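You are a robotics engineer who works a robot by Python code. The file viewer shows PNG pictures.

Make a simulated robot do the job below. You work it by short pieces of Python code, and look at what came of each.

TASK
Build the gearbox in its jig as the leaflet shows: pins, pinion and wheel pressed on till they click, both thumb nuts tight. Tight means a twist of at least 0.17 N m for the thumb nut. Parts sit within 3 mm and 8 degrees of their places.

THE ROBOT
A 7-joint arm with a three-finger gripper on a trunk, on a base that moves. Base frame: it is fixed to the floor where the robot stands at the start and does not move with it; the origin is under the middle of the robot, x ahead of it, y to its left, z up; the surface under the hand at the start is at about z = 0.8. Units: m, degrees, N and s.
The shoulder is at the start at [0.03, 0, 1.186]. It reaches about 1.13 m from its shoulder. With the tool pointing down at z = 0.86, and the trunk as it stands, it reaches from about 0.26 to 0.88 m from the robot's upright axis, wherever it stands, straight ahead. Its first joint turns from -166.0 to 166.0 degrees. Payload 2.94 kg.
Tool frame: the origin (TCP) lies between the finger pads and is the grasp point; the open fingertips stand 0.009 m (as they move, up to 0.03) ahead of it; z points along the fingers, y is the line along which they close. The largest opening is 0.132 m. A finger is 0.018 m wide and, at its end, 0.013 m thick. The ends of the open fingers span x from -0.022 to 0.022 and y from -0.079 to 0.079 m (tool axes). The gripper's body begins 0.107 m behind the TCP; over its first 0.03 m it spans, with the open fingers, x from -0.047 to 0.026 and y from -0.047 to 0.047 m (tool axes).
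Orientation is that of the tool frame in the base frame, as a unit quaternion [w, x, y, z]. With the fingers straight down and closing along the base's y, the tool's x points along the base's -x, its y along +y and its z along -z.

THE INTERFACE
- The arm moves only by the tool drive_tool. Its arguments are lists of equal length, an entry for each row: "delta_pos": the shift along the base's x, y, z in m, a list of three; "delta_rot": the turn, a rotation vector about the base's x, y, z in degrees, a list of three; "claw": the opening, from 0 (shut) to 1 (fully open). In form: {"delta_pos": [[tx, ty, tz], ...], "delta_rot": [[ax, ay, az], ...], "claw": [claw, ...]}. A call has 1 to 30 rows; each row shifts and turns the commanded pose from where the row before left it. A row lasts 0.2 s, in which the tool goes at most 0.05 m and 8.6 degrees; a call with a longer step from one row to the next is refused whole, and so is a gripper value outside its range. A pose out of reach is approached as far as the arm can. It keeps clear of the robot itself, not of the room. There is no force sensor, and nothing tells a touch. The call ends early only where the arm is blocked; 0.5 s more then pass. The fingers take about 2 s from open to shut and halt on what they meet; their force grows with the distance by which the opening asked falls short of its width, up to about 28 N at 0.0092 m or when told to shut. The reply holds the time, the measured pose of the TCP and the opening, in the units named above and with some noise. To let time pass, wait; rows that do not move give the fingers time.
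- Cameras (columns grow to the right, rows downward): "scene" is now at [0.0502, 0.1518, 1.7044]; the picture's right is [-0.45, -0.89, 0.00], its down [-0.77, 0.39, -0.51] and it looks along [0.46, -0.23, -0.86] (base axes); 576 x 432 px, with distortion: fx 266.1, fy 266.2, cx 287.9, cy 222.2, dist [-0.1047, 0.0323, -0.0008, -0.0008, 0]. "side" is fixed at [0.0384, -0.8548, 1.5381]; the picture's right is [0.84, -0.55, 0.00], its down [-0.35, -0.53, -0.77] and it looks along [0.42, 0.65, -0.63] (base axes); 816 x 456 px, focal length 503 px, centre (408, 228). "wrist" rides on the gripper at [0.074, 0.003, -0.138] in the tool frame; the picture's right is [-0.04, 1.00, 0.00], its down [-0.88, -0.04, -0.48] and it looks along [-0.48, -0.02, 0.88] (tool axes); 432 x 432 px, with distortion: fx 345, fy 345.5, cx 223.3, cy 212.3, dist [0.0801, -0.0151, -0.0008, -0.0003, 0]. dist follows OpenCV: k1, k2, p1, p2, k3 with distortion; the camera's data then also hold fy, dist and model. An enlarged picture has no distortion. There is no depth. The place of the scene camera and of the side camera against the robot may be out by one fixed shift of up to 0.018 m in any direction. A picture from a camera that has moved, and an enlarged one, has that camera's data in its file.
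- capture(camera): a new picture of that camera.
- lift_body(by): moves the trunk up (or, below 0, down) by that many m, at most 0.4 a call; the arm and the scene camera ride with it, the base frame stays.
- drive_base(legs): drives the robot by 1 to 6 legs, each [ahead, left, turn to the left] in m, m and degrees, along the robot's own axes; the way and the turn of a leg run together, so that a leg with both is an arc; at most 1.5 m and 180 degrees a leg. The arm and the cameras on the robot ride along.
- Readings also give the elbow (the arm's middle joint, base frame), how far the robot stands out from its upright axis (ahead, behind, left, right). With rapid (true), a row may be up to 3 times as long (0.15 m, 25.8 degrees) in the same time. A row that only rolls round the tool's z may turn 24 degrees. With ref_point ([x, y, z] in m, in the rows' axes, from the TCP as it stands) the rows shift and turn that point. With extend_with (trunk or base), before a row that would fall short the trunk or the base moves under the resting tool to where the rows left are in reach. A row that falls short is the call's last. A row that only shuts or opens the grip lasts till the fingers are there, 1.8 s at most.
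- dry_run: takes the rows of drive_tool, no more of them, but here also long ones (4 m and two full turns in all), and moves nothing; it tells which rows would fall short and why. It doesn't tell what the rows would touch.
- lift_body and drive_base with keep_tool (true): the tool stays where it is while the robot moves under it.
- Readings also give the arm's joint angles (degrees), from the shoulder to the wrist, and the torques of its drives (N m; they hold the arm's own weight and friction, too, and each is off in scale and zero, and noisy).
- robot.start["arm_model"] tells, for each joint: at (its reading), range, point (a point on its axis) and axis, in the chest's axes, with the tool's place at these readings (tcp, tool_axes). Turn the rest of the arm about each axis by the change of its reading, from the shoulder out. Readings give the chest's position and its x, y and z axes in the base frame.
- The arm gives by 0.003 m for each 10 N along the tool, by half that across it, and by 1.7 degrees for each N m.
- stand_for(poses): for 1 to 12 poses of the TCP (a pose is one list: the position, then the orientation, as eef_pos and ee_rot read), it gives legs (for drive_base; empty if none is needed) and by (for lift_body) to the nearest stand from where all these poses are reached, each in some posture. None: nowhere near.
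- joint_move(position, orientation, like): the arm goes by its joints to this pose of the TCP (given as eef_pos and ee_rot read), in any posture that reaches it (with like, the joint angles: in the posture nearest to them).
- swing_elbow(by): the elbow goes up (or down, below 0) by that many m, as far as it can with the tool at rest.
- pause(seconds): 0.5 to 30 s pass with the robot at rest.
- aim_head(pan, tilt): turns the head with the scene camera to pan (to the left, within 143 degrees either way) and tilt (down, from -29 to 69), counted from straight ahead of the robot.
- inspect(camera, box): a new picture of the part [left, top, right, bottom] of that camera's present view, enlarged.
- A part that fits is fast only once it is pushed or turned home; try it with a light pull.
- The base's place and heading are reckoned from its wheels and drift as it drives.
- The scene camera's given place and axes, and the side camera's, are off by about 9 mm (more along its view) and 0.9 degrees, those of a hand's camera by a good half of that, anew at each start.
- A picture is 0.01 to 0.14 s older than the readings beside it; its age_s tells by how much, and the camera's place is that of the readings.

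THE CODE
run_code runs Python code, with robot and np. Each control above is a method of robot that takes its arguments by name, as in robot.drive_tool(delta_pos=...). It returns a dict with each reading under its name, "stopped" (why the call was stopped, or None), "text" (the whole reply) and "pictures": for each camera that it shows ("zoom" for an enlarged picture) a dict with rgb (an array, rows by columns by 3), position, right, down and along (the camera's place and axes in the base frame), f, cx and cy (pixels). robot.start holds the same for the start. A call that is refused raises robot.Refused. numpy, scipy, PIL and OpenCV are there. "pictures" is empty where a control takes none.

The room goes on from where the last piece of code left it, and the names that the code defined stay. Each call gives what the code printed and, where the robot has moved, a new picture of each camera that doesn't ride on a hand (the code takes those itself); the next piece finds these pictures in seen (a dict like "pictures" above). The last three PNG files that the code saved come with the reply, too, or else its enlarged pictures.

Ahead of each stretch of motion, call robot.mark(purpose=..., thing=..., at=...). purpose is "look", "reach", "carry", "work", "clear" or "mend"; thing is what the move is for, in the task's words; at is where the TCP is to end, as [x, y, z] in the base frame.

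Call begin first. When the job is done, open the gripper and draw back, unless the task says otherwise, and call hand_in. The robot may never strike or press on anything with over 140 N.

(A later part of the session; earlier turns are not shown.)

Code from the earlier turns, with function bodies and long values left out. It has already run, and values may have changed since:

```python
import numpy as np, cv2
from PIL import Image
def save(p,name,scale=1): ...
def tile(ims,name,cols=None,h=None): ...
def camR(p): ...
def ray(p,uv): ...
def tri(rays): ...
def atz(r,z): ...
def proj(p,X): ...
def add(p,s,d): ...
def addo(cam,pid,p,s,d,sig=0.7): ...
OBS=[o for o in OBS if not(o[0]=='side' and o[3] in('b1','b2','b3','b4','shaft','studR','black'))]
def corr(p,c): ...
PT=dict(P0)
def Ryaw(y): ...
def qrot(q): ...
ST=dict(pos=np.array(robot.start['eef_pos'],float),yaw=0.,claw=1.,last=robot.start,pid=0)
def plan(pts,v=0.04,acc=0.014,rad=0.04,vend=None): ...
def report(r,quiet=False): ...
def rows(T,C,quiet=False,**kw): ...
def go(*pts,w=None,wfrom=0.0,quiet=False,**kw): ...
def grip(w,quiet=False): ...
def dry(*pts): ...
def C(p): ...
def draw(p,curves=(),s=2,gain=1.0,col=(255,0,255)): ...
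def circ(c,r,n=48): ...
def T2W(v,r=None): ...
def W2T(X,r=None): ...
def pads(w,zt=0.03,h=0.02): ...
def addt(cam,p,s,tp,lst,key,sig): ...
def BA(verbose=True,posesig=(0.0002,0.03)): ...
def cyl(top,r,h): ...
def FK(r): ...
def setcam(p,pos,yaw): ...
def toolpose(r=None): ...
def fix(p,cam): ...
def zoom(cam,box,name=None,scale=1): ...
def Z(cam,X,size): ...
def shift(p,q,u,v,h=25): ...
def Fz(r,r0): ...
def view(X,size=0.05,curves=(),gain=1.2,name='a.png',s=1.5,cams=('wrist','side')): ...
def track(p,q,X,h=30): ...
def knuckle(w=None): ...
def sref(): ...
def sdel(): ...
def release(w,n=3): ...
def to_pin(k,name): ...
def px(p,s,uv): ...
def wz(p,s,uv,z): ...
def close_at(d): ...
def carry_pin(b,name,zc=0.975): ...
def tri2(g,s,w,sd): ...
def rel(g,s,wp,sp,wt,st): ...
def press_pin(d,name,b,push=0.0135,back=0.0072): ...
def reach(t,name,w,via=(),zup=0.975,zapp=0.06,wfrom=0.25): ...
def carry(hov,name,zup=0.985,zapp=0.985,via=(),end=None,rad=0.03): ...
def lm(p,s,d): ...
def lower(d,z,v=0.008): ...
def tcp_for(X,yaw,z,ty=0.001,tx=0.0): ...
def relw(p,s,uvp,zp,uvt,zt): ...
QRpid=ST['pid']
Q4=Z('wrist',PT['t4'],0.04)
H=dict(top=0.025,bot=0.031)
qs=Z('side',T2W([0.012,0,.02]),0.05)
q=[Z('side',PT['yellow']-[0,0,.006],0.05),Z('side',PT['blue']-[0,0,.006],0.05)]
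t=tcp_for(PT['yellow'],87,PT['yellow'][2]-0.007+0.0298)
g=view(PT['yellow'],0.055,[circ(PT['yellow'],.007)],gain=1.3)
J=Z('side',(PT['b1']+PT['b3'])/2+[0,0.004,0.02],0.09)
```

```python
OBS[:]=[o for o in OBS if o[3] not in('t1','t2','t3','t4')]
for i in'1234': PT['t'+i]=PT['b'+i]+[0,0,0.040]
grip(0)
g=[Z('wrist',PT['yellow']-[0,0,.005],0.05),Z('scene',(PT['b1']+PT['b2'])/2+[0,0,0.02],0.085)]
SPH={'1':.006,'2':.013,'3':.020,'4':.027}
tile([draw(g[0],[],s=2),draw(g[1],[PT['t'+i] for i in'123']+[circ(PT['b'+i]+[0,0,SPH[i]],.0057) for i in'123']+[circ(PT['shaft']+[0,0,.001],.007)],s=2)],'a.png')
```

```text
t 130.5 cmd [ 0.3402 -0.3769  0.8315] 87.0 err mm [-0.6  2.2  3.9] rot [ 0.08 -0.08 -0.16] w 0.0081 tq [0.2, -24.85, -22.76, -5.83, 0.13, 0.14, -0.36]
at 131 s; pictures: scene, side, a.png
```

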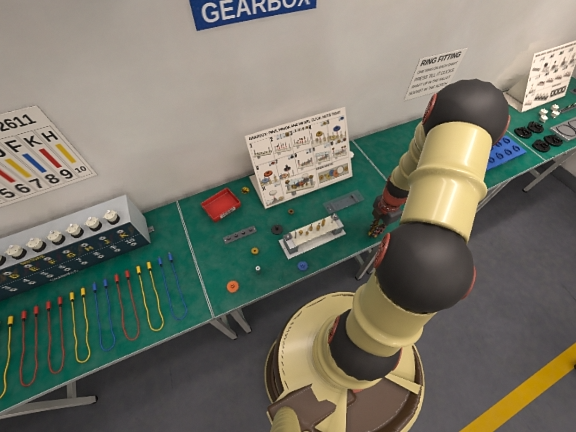

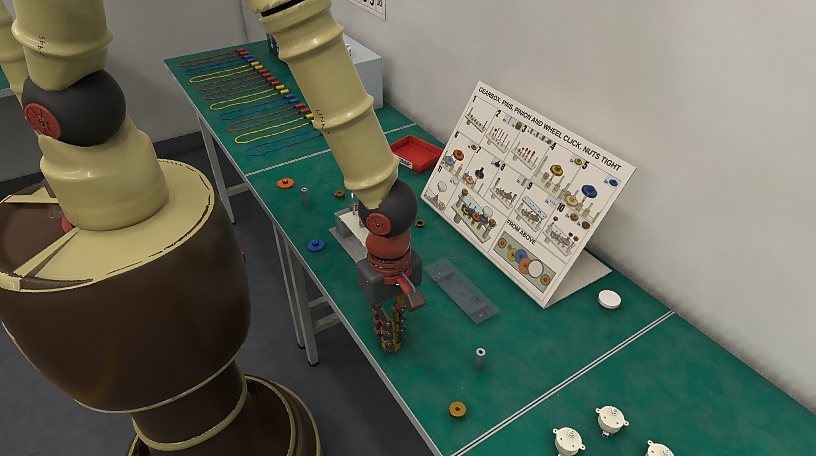

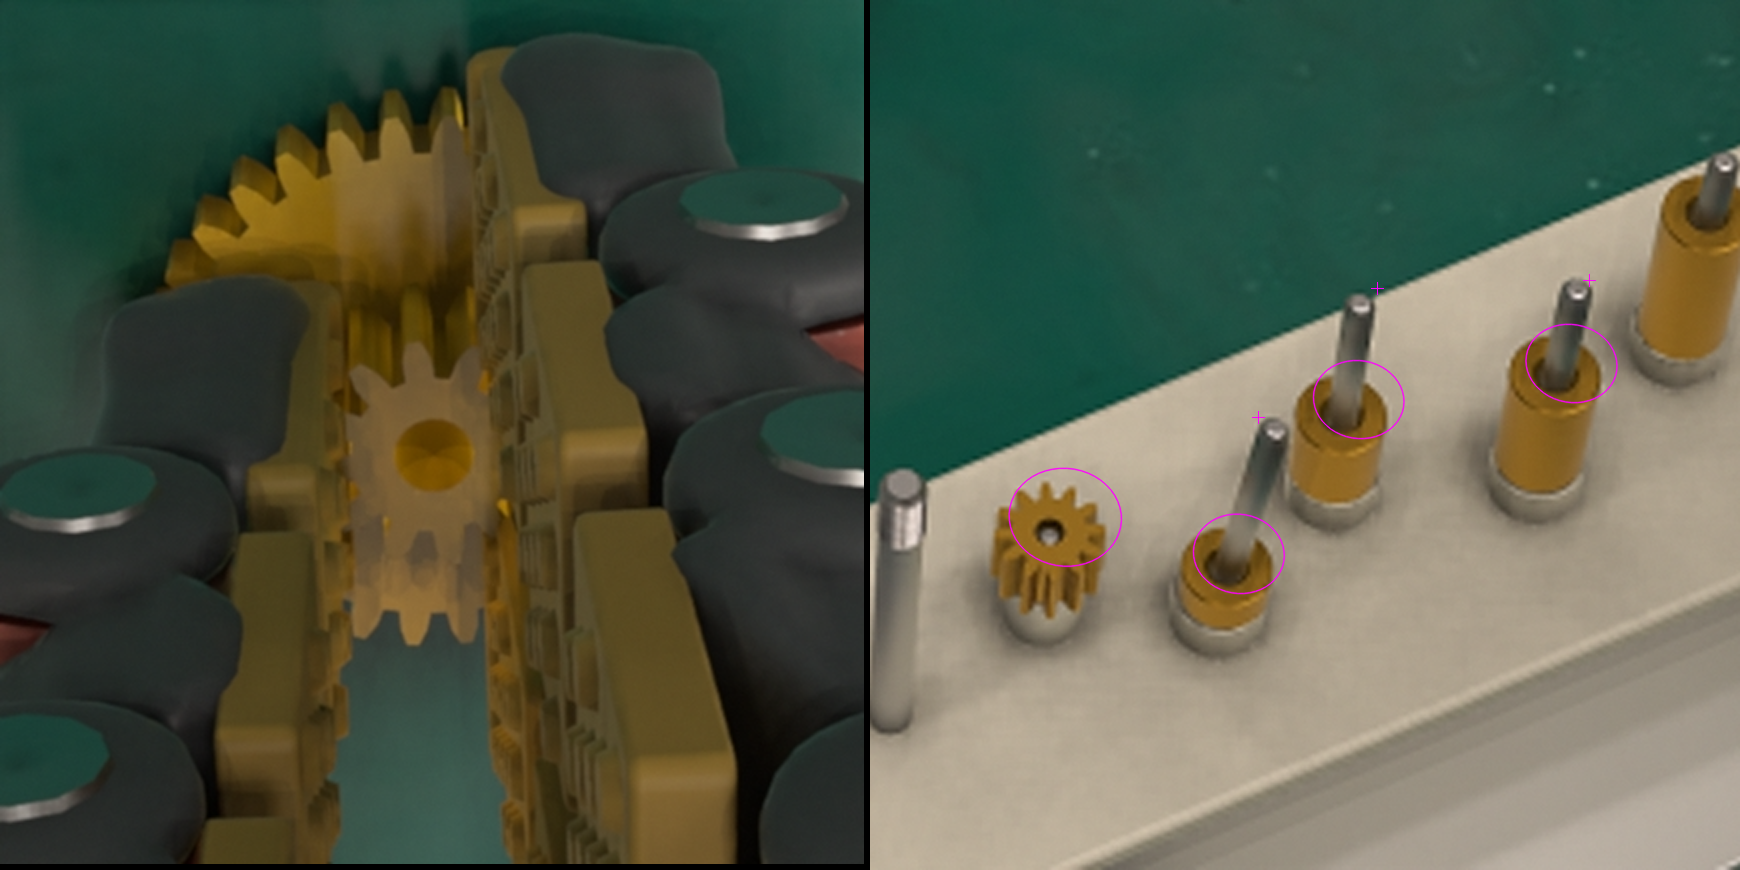

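```python
YEL=wz(g[0],2,(434,455),PT['yellow'][2]);print(YEL,W2T(YEL)*1e3)
SC1=g[1]
t=tcp_for(PT['t1']+[-0.0014,-0.0029,0],87,PT['t1'][2]+0.0135,ty=0.0,tx=0.0065)
robot.mark(purpose='mend',thing='first pin',at=t[:3].tolist())
release(0.018)
p0=ST['pos'].copy();up=t.copy();up[2]=0.975
go([p0[0],p0[1],0.92],[0.37,-0.26,0.97],up,t,rad=0.025,acc=0.012,vend=0.004,w=0.016,wfrom=0.3)
g=view(PT['b1']+[0,0,0.025],0.06,[circ(PT['b1']+[0,0,.006],.0057),PT['t1'],PT['t2']],s=2,gain=1.3)
Q=Z('scene',PT['b1']+[0,0,0.02],0.06);save(Q,'b.png',1.5)
```

```text
[ 0.3391 -0.3776  0.8087] [ 0.7344  1.0358 22.8   ]
t 136.0 cmd [ 0.4284 -0.1209  0.9129] 87.0 err mm [-0.4  2.1  4.3] rot [-0.07  0.25 -0.16] w 0.0156 tq [0.48, -18.48, -21.72, -6.69, 0.01, 0.07, -0.4]
at 136 s; pictures: scene, side, a.png, b.png
```

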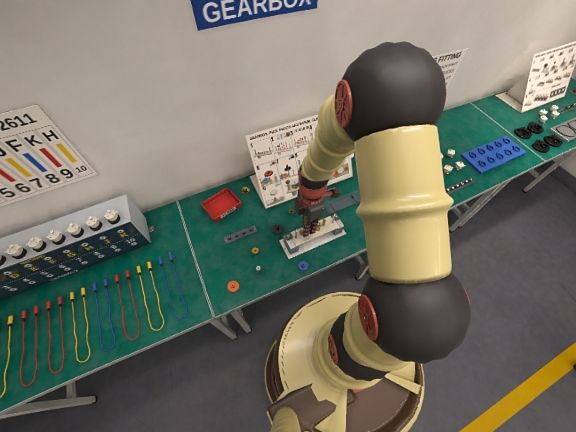

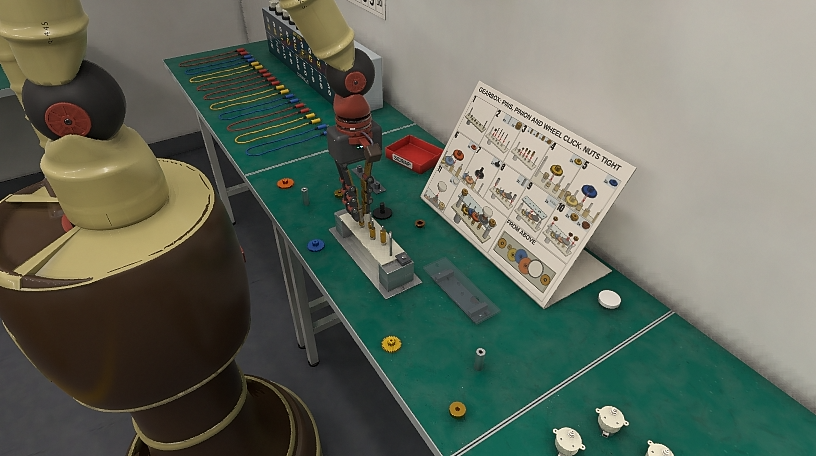

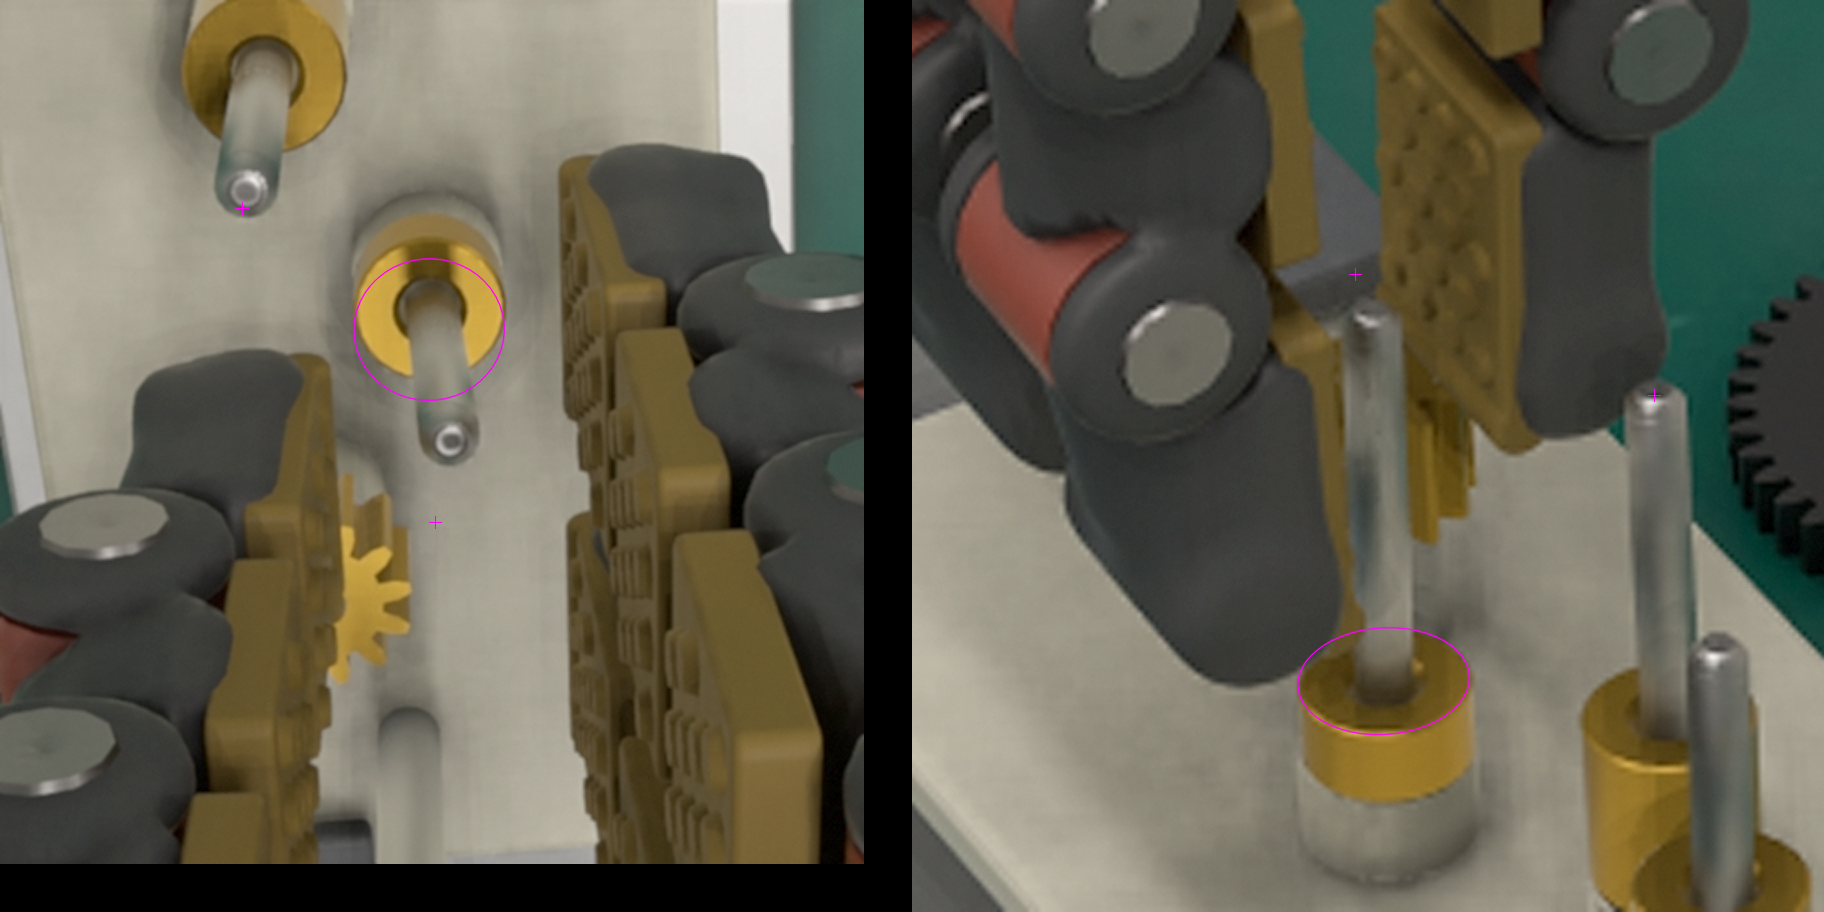

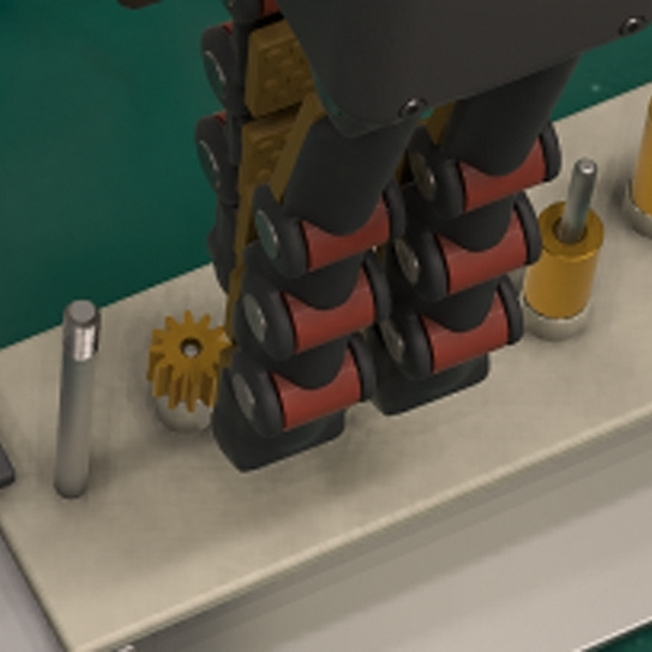

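```python
A,e=tri2(g,2,(450,440),(1371,310));B,e2=tri2(g,2,(246,190),(1655,390))
print((A-PT['b1'])*1e3,(B-PT['b2'])*1e3,e,e2)
print('spacer',(wz(g[0],2,(431,309),PT['b1'][2]+.006)-PT['b1'])*1e3)
print('top in tool',W2T(wz(g[0],2,(450,440),PT['t1'][2]))*1e3)
```

```text
[-1.7744 -6.0017 41.4816] [-0.624  -1.5697 41.6936] [np.float64(0.00034969854151320045), np.float64(0.0003496985415131627)] [np.float64(0.0001261805071079173), np.float64(0.0001261805071078347)]
spacer [-0.3386 -1.665   6.    ]
top in tool [ 9.2084 -0.0593 13.5   ]
at 136 s; pictures: none, as the robot has not moved
```

```python
r0=ST['last']
close_at(np.array([0.0002,-0.002,0]))
r=go(ST['pos']+[0.001,0.0036,0],v=0.002,acc=0.002);print(Fz(r,r0))
g=view(PT['b1']+[0,0,0.025],0.06,[circ(PT['b1']+[0,0,.006],.0057),PT['t1'],PT['t2']],s=2,gain=1.3)
```

```text
t 137.3 cmd [ 0.4286 -0.1229  0.9129] 87.0 err mm [-0.8  2.6  4.3] rot [-0.16  0.17 -0.16] w 0.004 tq [0.61, -19.14, -21.61, -6.21, 0.12, 0.58, -0.29] 
t 138.1 cmd [ 0.4296 -0.1193  0.9129] 87.0 err mm [-0.2  1.2  3.3] rot [-0.24  0.25 -0.24] w 0.004 tq [-0.51, -18.63, -21.9, -6.11, 0.44, 0.75, -0.37] 
[ 1.5 -3.4 -2.9]
at 138 s; pictures: scene, side, a.png
```

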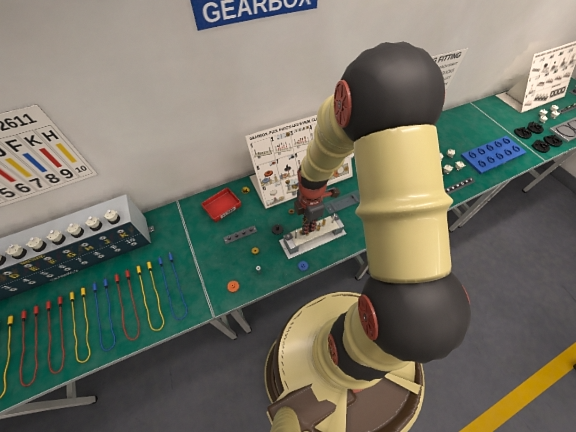

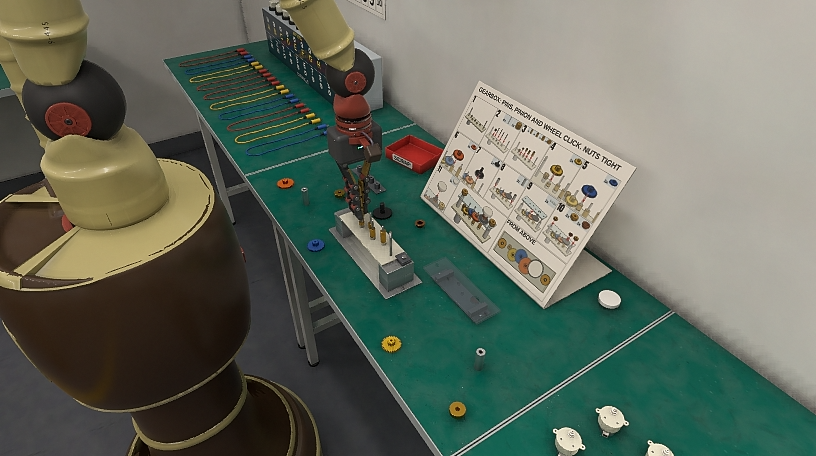

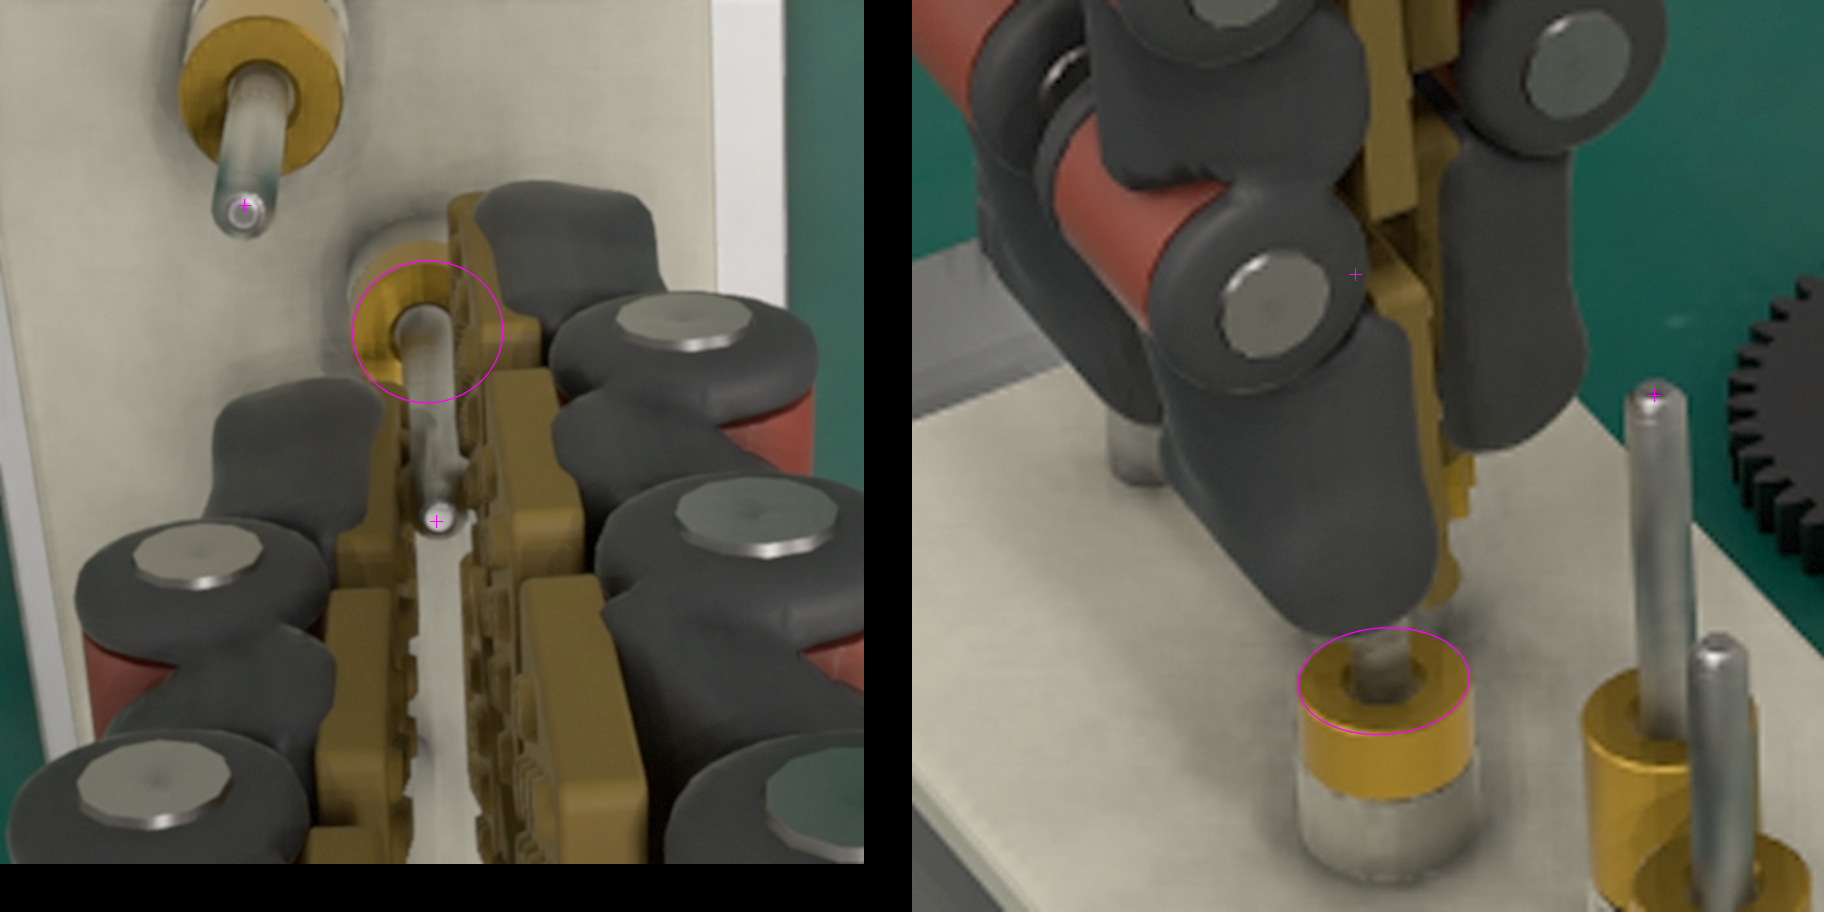

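```python
sref()
r=go(ST['pos']+[0,0.0003,0.0025],v=0.002,acc=0.002);print(Fz(r,r0));sdel()
g=view(PT['b1']+[0,0,0.025],0.06,[circ(PT['b1']+[0,0,.006],.0057),PT['t1'],PT['t2']],s=1.5,gain=1.3)
```

```text
t 138.8 cmd [ 0.4296 -0.119   0.9154] 87.0 err mm [-1.   2.1  0.3] rot [-0.24  0.25 -0.24] w 0.004 tq [-0.76, -21.25, -23.94, -7.07, 0.39, 0.69, -0.41] 
[ 1.4 -3.7 -8.4]
  hand moved [-0.35  0.18  1.21] 0.98 cmd moved [0.  0.3 2.5]
at 139 s; pictures: scene, side, a.png
```

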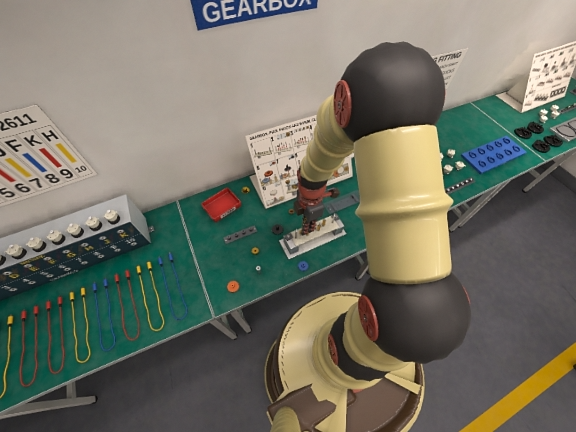

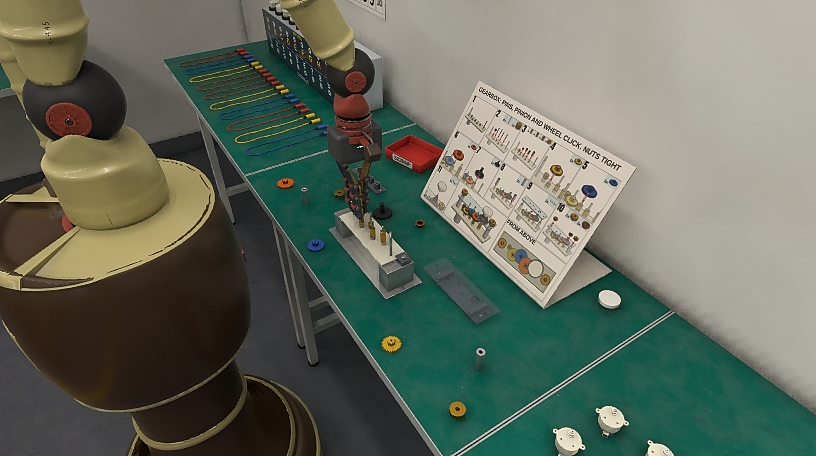

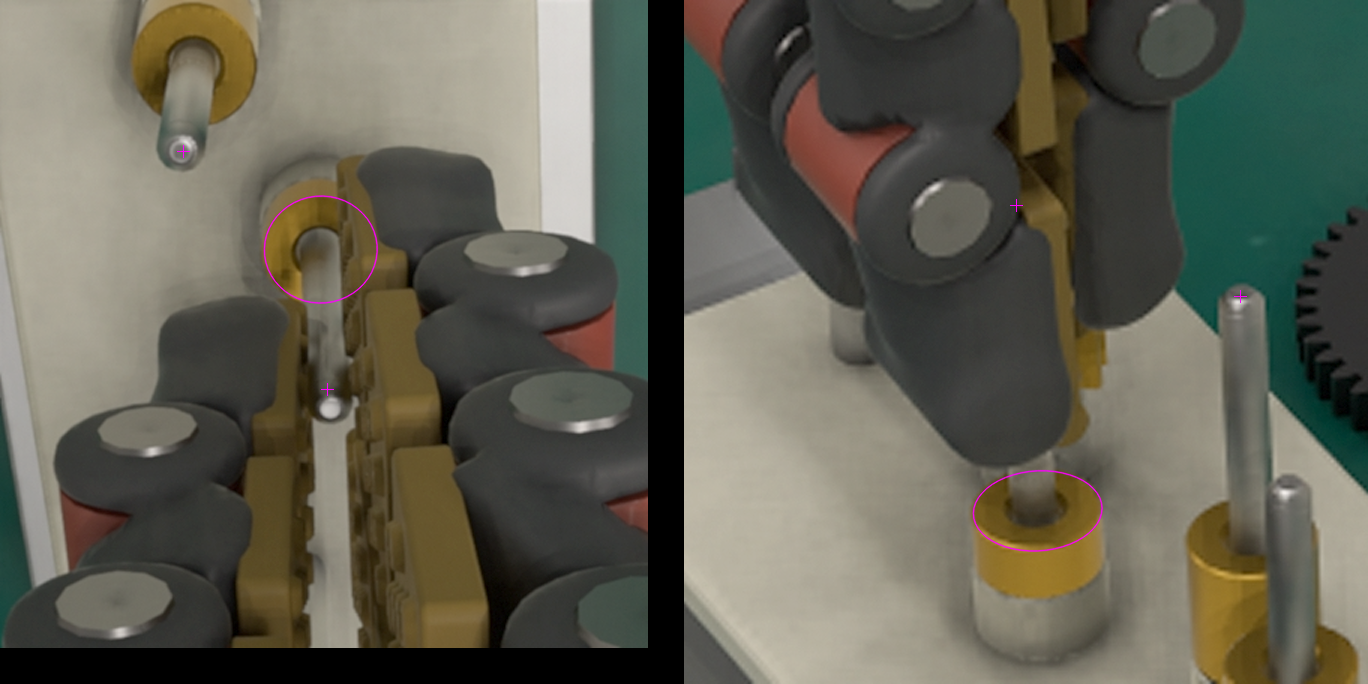

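```python
r=go(ST['pos']+[-0.0001,-0.0016,0],v=0.001,acc=0.001);print(Fz(r,r0));sdel()
g=view(PT['b1']+[0,0,0.025],0.06,[circ(PT['b1']+[0,0,.006],.0057),PT['t1'],PT['t2']],s=1.5,gain=1.3)
```

```text
t 139.7 cmd [ 0.4295 -0.1206  0.9154] 87.0 err mm [-0.9  1.9  1.8] rot [ 0.17  0.16 -0.24] w 0.004 tq [1.14, -20.98, -25.2, -8.02, -0.18, 0.45, -0.23] 
[ 1.7  1.2 -8.7]
  hand moved [-0.06  0.03  0.54] 0.98 cmd moved [-0.1 -1.3  2.5]
at 140 s; pictures: scene, side, a.png
```

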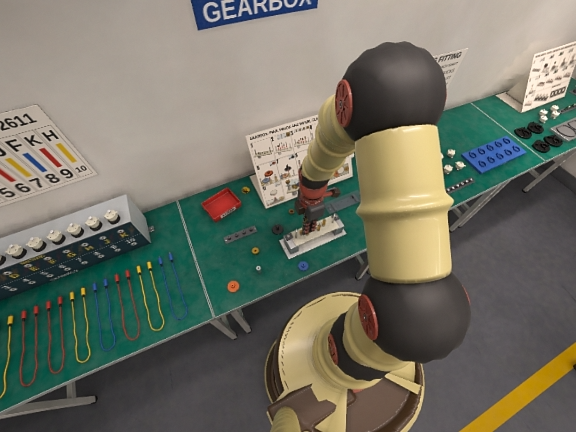

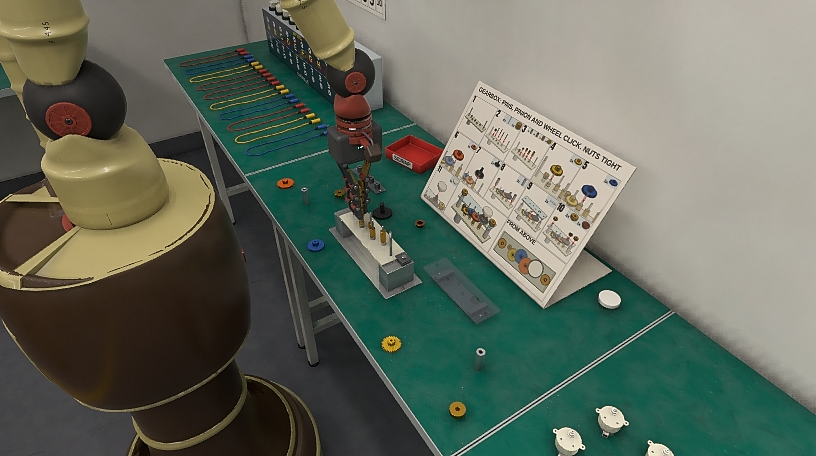

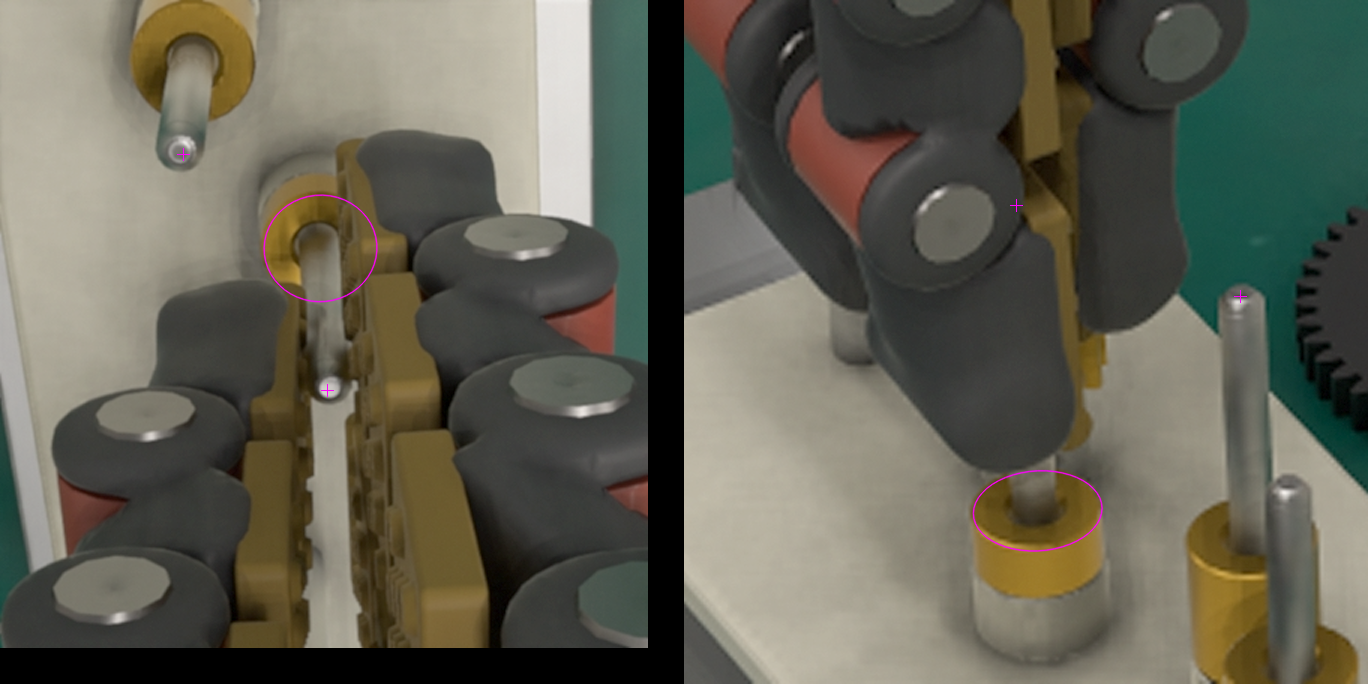

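```python
robot.mark(purpose='clear',thing='first pin',at=[0.4295,-0.1206,0.96])
release(0.014)
q=Z('wrist',PT['b1']+[0,0,0.025],0.06)
t=tcp_for(YEL,87,0.8315)
reach(t,'yellow gear',0.022,zup=0.985,zapp=0.92,via=[[0.37,-0.28,0.975,87]])
g=[Z('wrist',PT['yellow']-[0,0,.005],0.05),Z('scene',(PT['b1']+PT['b2'])/2+[0,0,0.02],0.085)]
tile([draw(q,[PT['t1'],PT['t2']],s=1.5),draw(g[0],[circ(YEL,.007)],s=1.5),draw(g[1],[PT['t'+i] for i in'123']+[circ(PT['b'+i]+[0,0,SPH[i]],.0057) for i in'123']+[circ(PT['shaft']+[0,0,.001],.007)],s=1.5)],'a.png')
```

```text
t 144.8 cmd [ 0.3401 -0.3776  0.8315] 87.0 err mm [-2.   2.6  4.4] rot [ 0.17  0.16 -0.24] w 0.0222 tq [0.11, -24.81, -23.38, -5.9, 0.1, 0.08, -0.29]
at 145 s; pictures: scene, side, a.png
```

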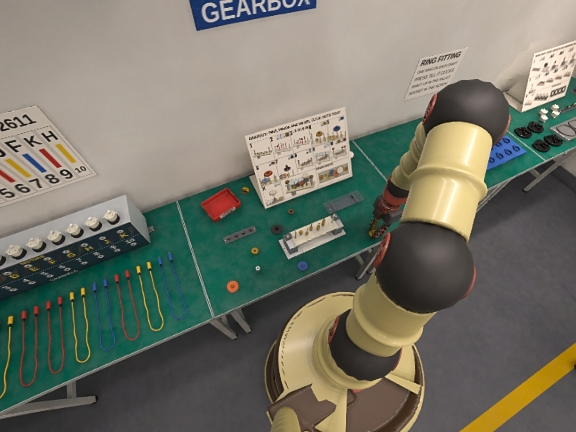

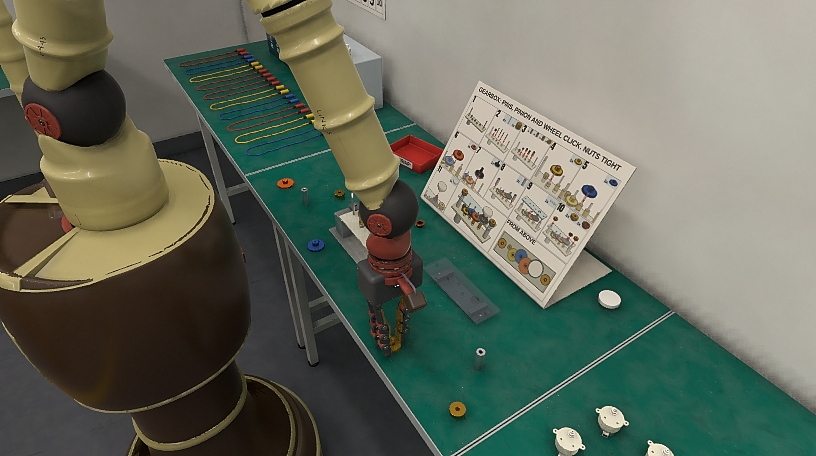

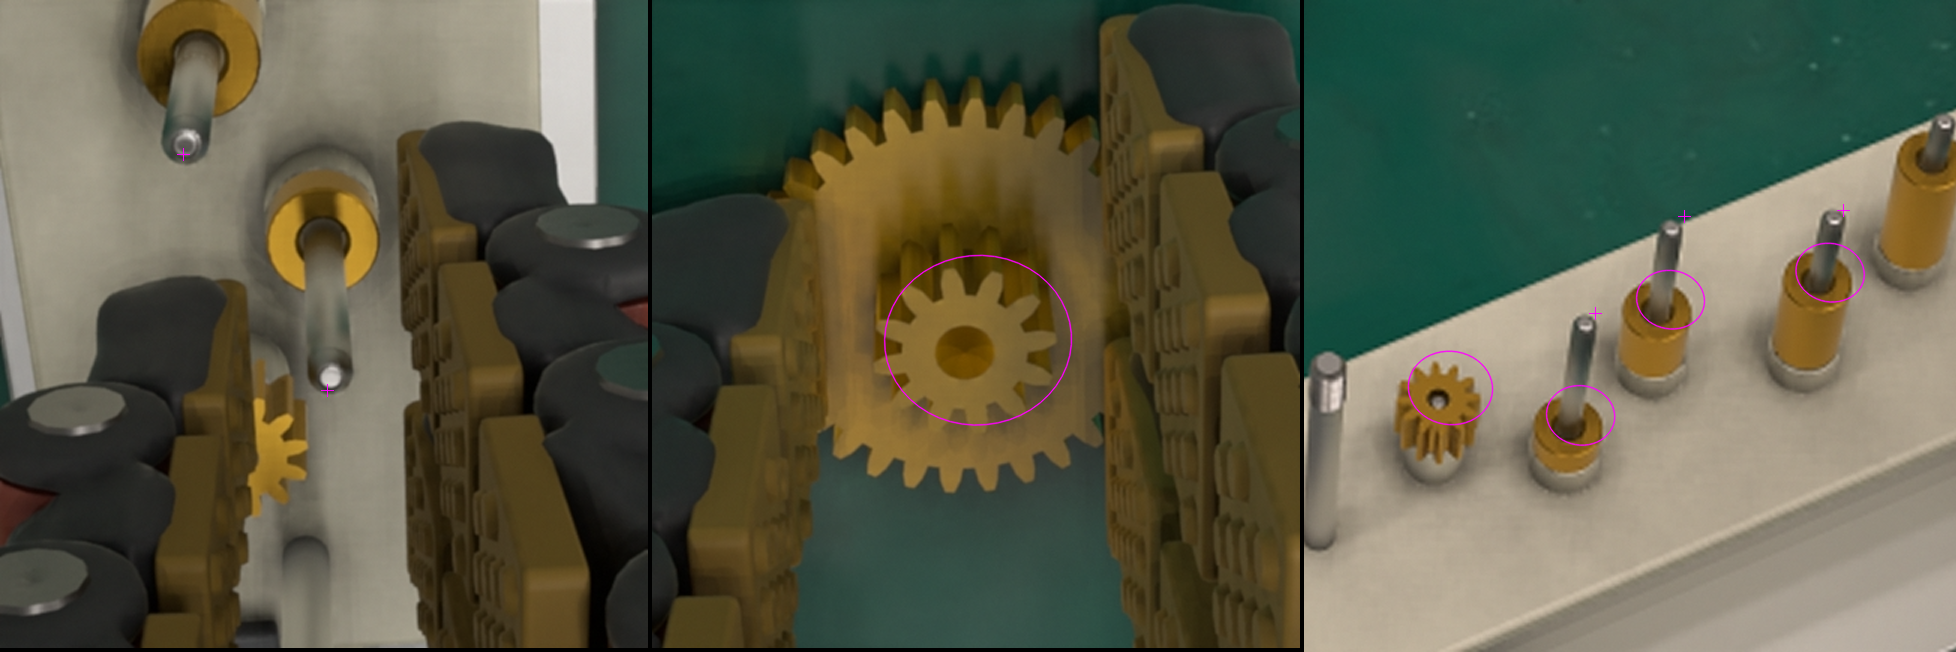

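```python
from scipy.ndimage import map_coordinates
X=wz(g[0],1.5,(964-652,352),PT['yellow'][2]);t=tcp_for(X,87,ST['pos'][2]);close_at(t[:3]-ST['pos'])
# pinion phase from tooth tips in the wrist picture taken at the pin
hoff=wz(q,1.5,(322,237),PT['b1'][2]+.006)-PT['b1']-[0,0,.006];print(hoff)
cp=PT['shaft']+[0,0,.001]+hoff
for uv in[(307,452),(292,418),(288,501),(260,400),(256,516)]:
    v=wz(q,1.5,uv,cp[2])-cp;print(np.round(np.hypot(*v[:2])*1e3,1),np.round(np.degrees(np.arctan2(v[1],v[0]))%30,1))
def polar(p,c,r0,r1,a0=0,a1=360,n=1440,m=60):
    a=np.radians(np.linspace(a0,a1,n,endpoint=False));rr=np.linspace(r1,r0,m)
    X=np.array(c)+np.stack([np.outer(rr,np.cos(a)),np.outer(rr,np.sin(a)),np.zeros((m,n))],-1).reshape(-1,3)
    u=proj(C(p),X)-.5
    return np.stack([map_coordinates(p['rgb'][...,k].astype(float),[u[:,1],u[:,0]],order=1).reshape(m,n) for k in range(3)],-1)
def teeth(c,N,ph,r0,r1):
    return [np.array(c)+np.outer([r0,r1],[np.cos(a),np.sin(a),0]) for a in np.radians(ph+np.arange(N)*360/N)]
cs=wz(g[1],1.5,(1439-1304,398),cp[2]);P=polar(g[1],cs,.0052,.0062,m=8).mean(0);s=P[:,0]-P[:,2]
a=np.radians(np.linspace(0,360,1440,endpoint=False));print('scene phase',np.degrees(np.angle((s*np.exp(12j*a)).sum()))/12%30)
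W=Z('wrist',PT['yellow']-[0,0,.005],0.045)
tile([draw(W,[],s=2),draw(g[1],teeth(cs,12,np.degrees(np.angle((s*np.exp(12j*a)).sum()))/12,.007,.009),s=4)[700:1560,0:860]],'a.png')
```

```text
t 146.7 cmd [ 0.3412 -0.3769  0.8315] 87.0 err mm [-0.8  1.7  4.1] rot [ 0.17  0.16 -0.24] w 0.0084 tq [-0.34, -25.07, -23.3, -6.16, 0.06, 0.18, -0.32] 
[-0.0003 -0.0012  0.    ]
6.9 28.2
6.9 3.0
7.2 8.2
6.7 5.3
7.1 7.8
scene phase 7.209828377459458
at 147 s; pictures: scene, side, a.png
```

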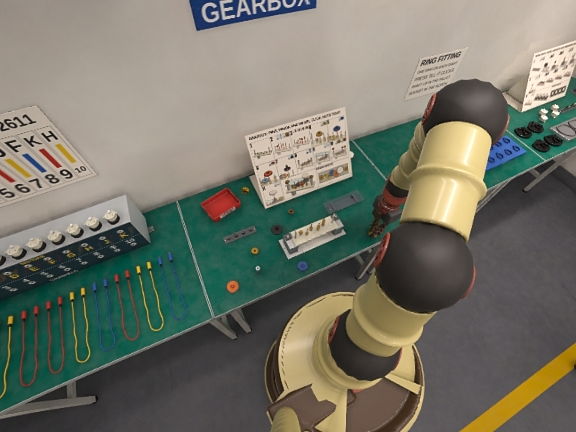

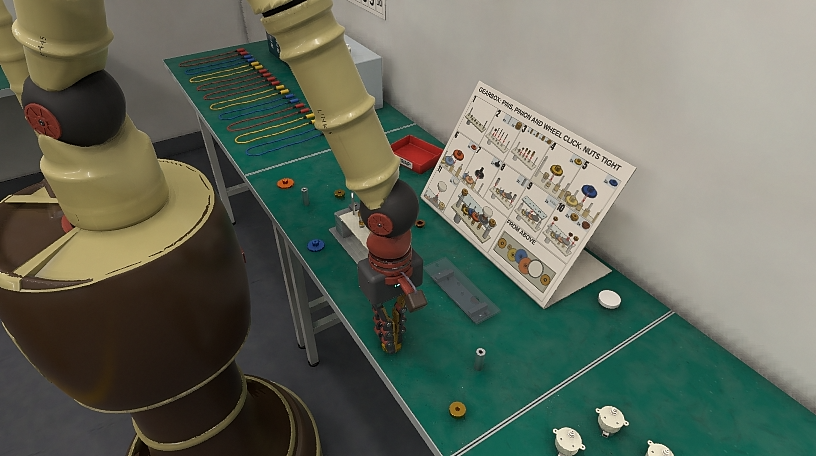

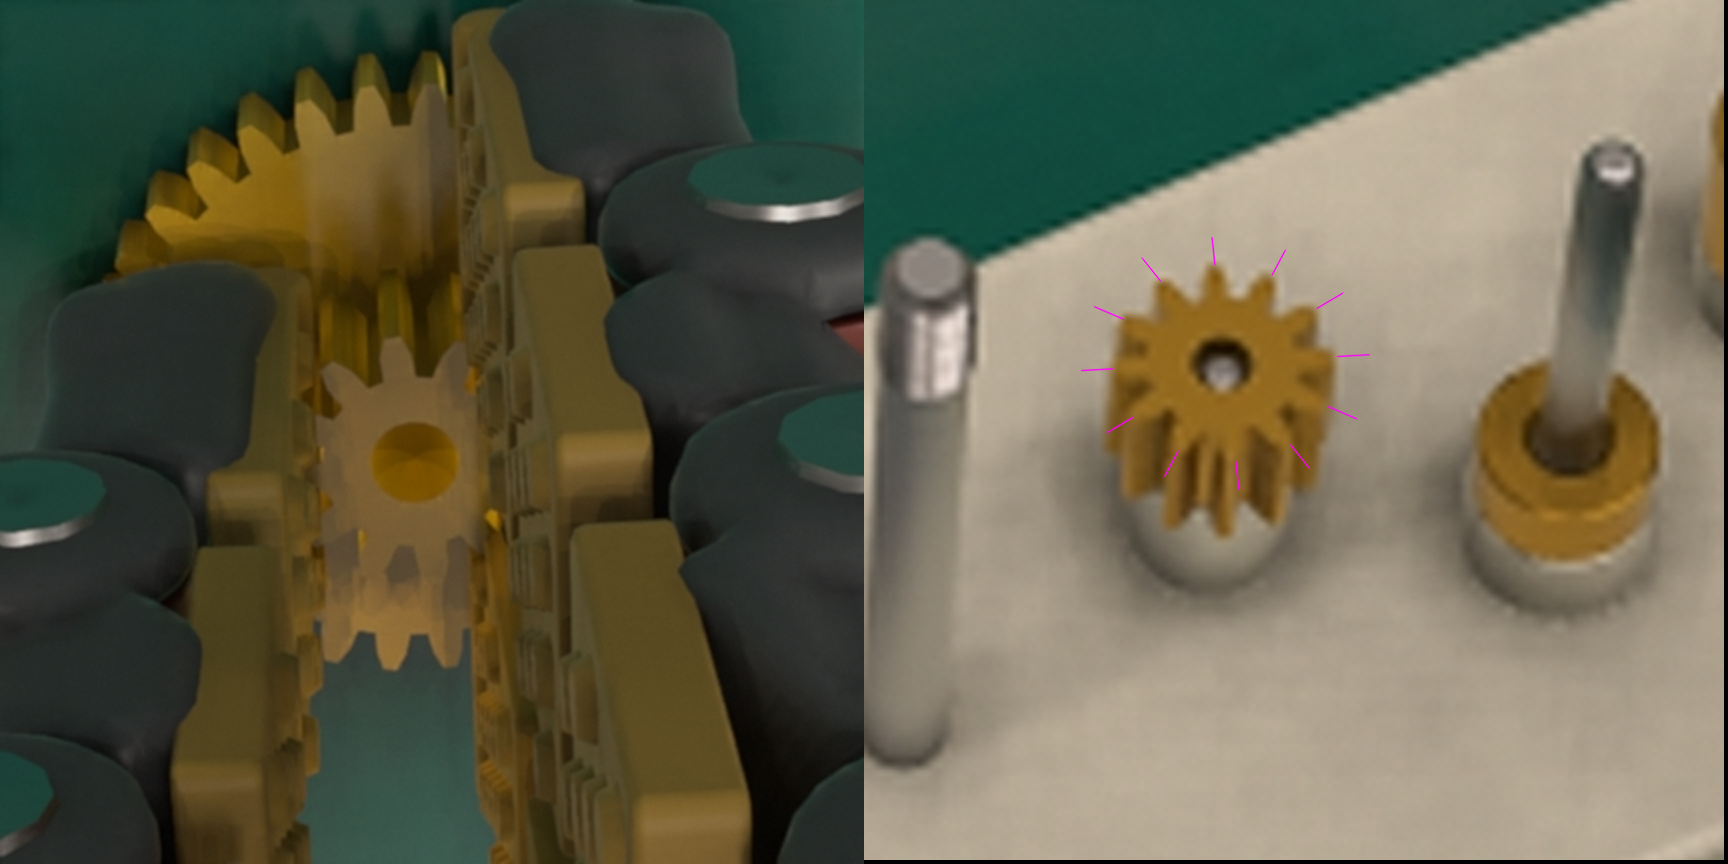

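```python
def phase_clicks(p,s,c,uvs,N):
    out=[]
    for uv in uvs:
        v=wz(p,s,uv,c[2])-c;out.append((np.hypot(*v[:2])*1e3,np.degrees(np.arctan2(v[1],v[0]))))
    out=np.array(out);ph=np.degrees(np.angle(np.exp(1j*np.radians(out[:,1])*N).mean()))/N%(360/N)
    print('r',np.round(out[:,0],1),'ph',np.round(out[:,1]%(360/N),1),'->',round(ph,2));return ph
def mesh_turn(c1,N1,ph1,c2,N2,ph2):
    th=np.degrees(np.arctan2(c2[1]-c1[1],c2[0]-c1[0]));p2=360/N2
    want=th+180-(ph1-th)*N1/N2+p2/2
    return (want-ph2+p2/2)%p2-p2/2
ct=wz(W,2,(415,461),PT['yellow'][2]);GT=W2T(ct);print('gear top in tool',GT*1e3)
phY=phase_clicks(W,2,ct-[0,0,.009],[(431,89),(371,88),(309,100),(250,128),(196,168),(151,213),(393,668),(333,662),(454,665)],32)
phYs=phase_clicks(W,2,ct,[(394,339),(328,366),(459,342)],12)
dy=mesh_turn(PT['shaft'],12,6.5,PT['b1'],32,phY);print('turn',dy)
H=dict(top=GT[2],bot=GT[2]+0.014);yaw=87+dy
hov=tcp_for(PT['t1']+[-0.0003,-0.001,0],yaw,PT['t1'][2]+0.016+H['bot'],tx=GT[0],ty=GT[1])
carry(hov,'yellow gear',zup=0.92,zapp=0.985,via=[[0.37,-0.27,0.975,87]],end=PT['b1']+[0,0,.006+H['bot']],rad=0.025)
g=view(PT['t1']+[0,-0.006,0.005],0.075,[PT['t1'],PT['t2'],PT['t3'],circ(PT['b1']+[0,0,.006],.0057),circ(T2W(GT)-[0,0,.009],.017)],s=2,gain=1.3)
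```

```text
gear top in tool [ 0.7026  1.0525 22.813 ]
r [16.6 16.8 16.9 16.7 16.6 16.8 16.8 16.9 16.8] ph [2.7 1.9 1.6 1.8 2.6 3.  2.9 2.8 3.2] -> 2.49
r [6.8 6.8 6.8] ph [3.9 4.5 6.4] -> 4.91
turn -4.07735273182298
t 150.9 cmd [ 0.4303 -0.125   0.9522] 82.9 err mm [-1.3  1.9  4.4] rot [ 0.    0.   -0.14] w 0.0084 tq [0.56, -17.55, -22.04, -7.96, 0.16, 0.24, -0.33]
at 151 s; pictures: scene, side, a.png
```

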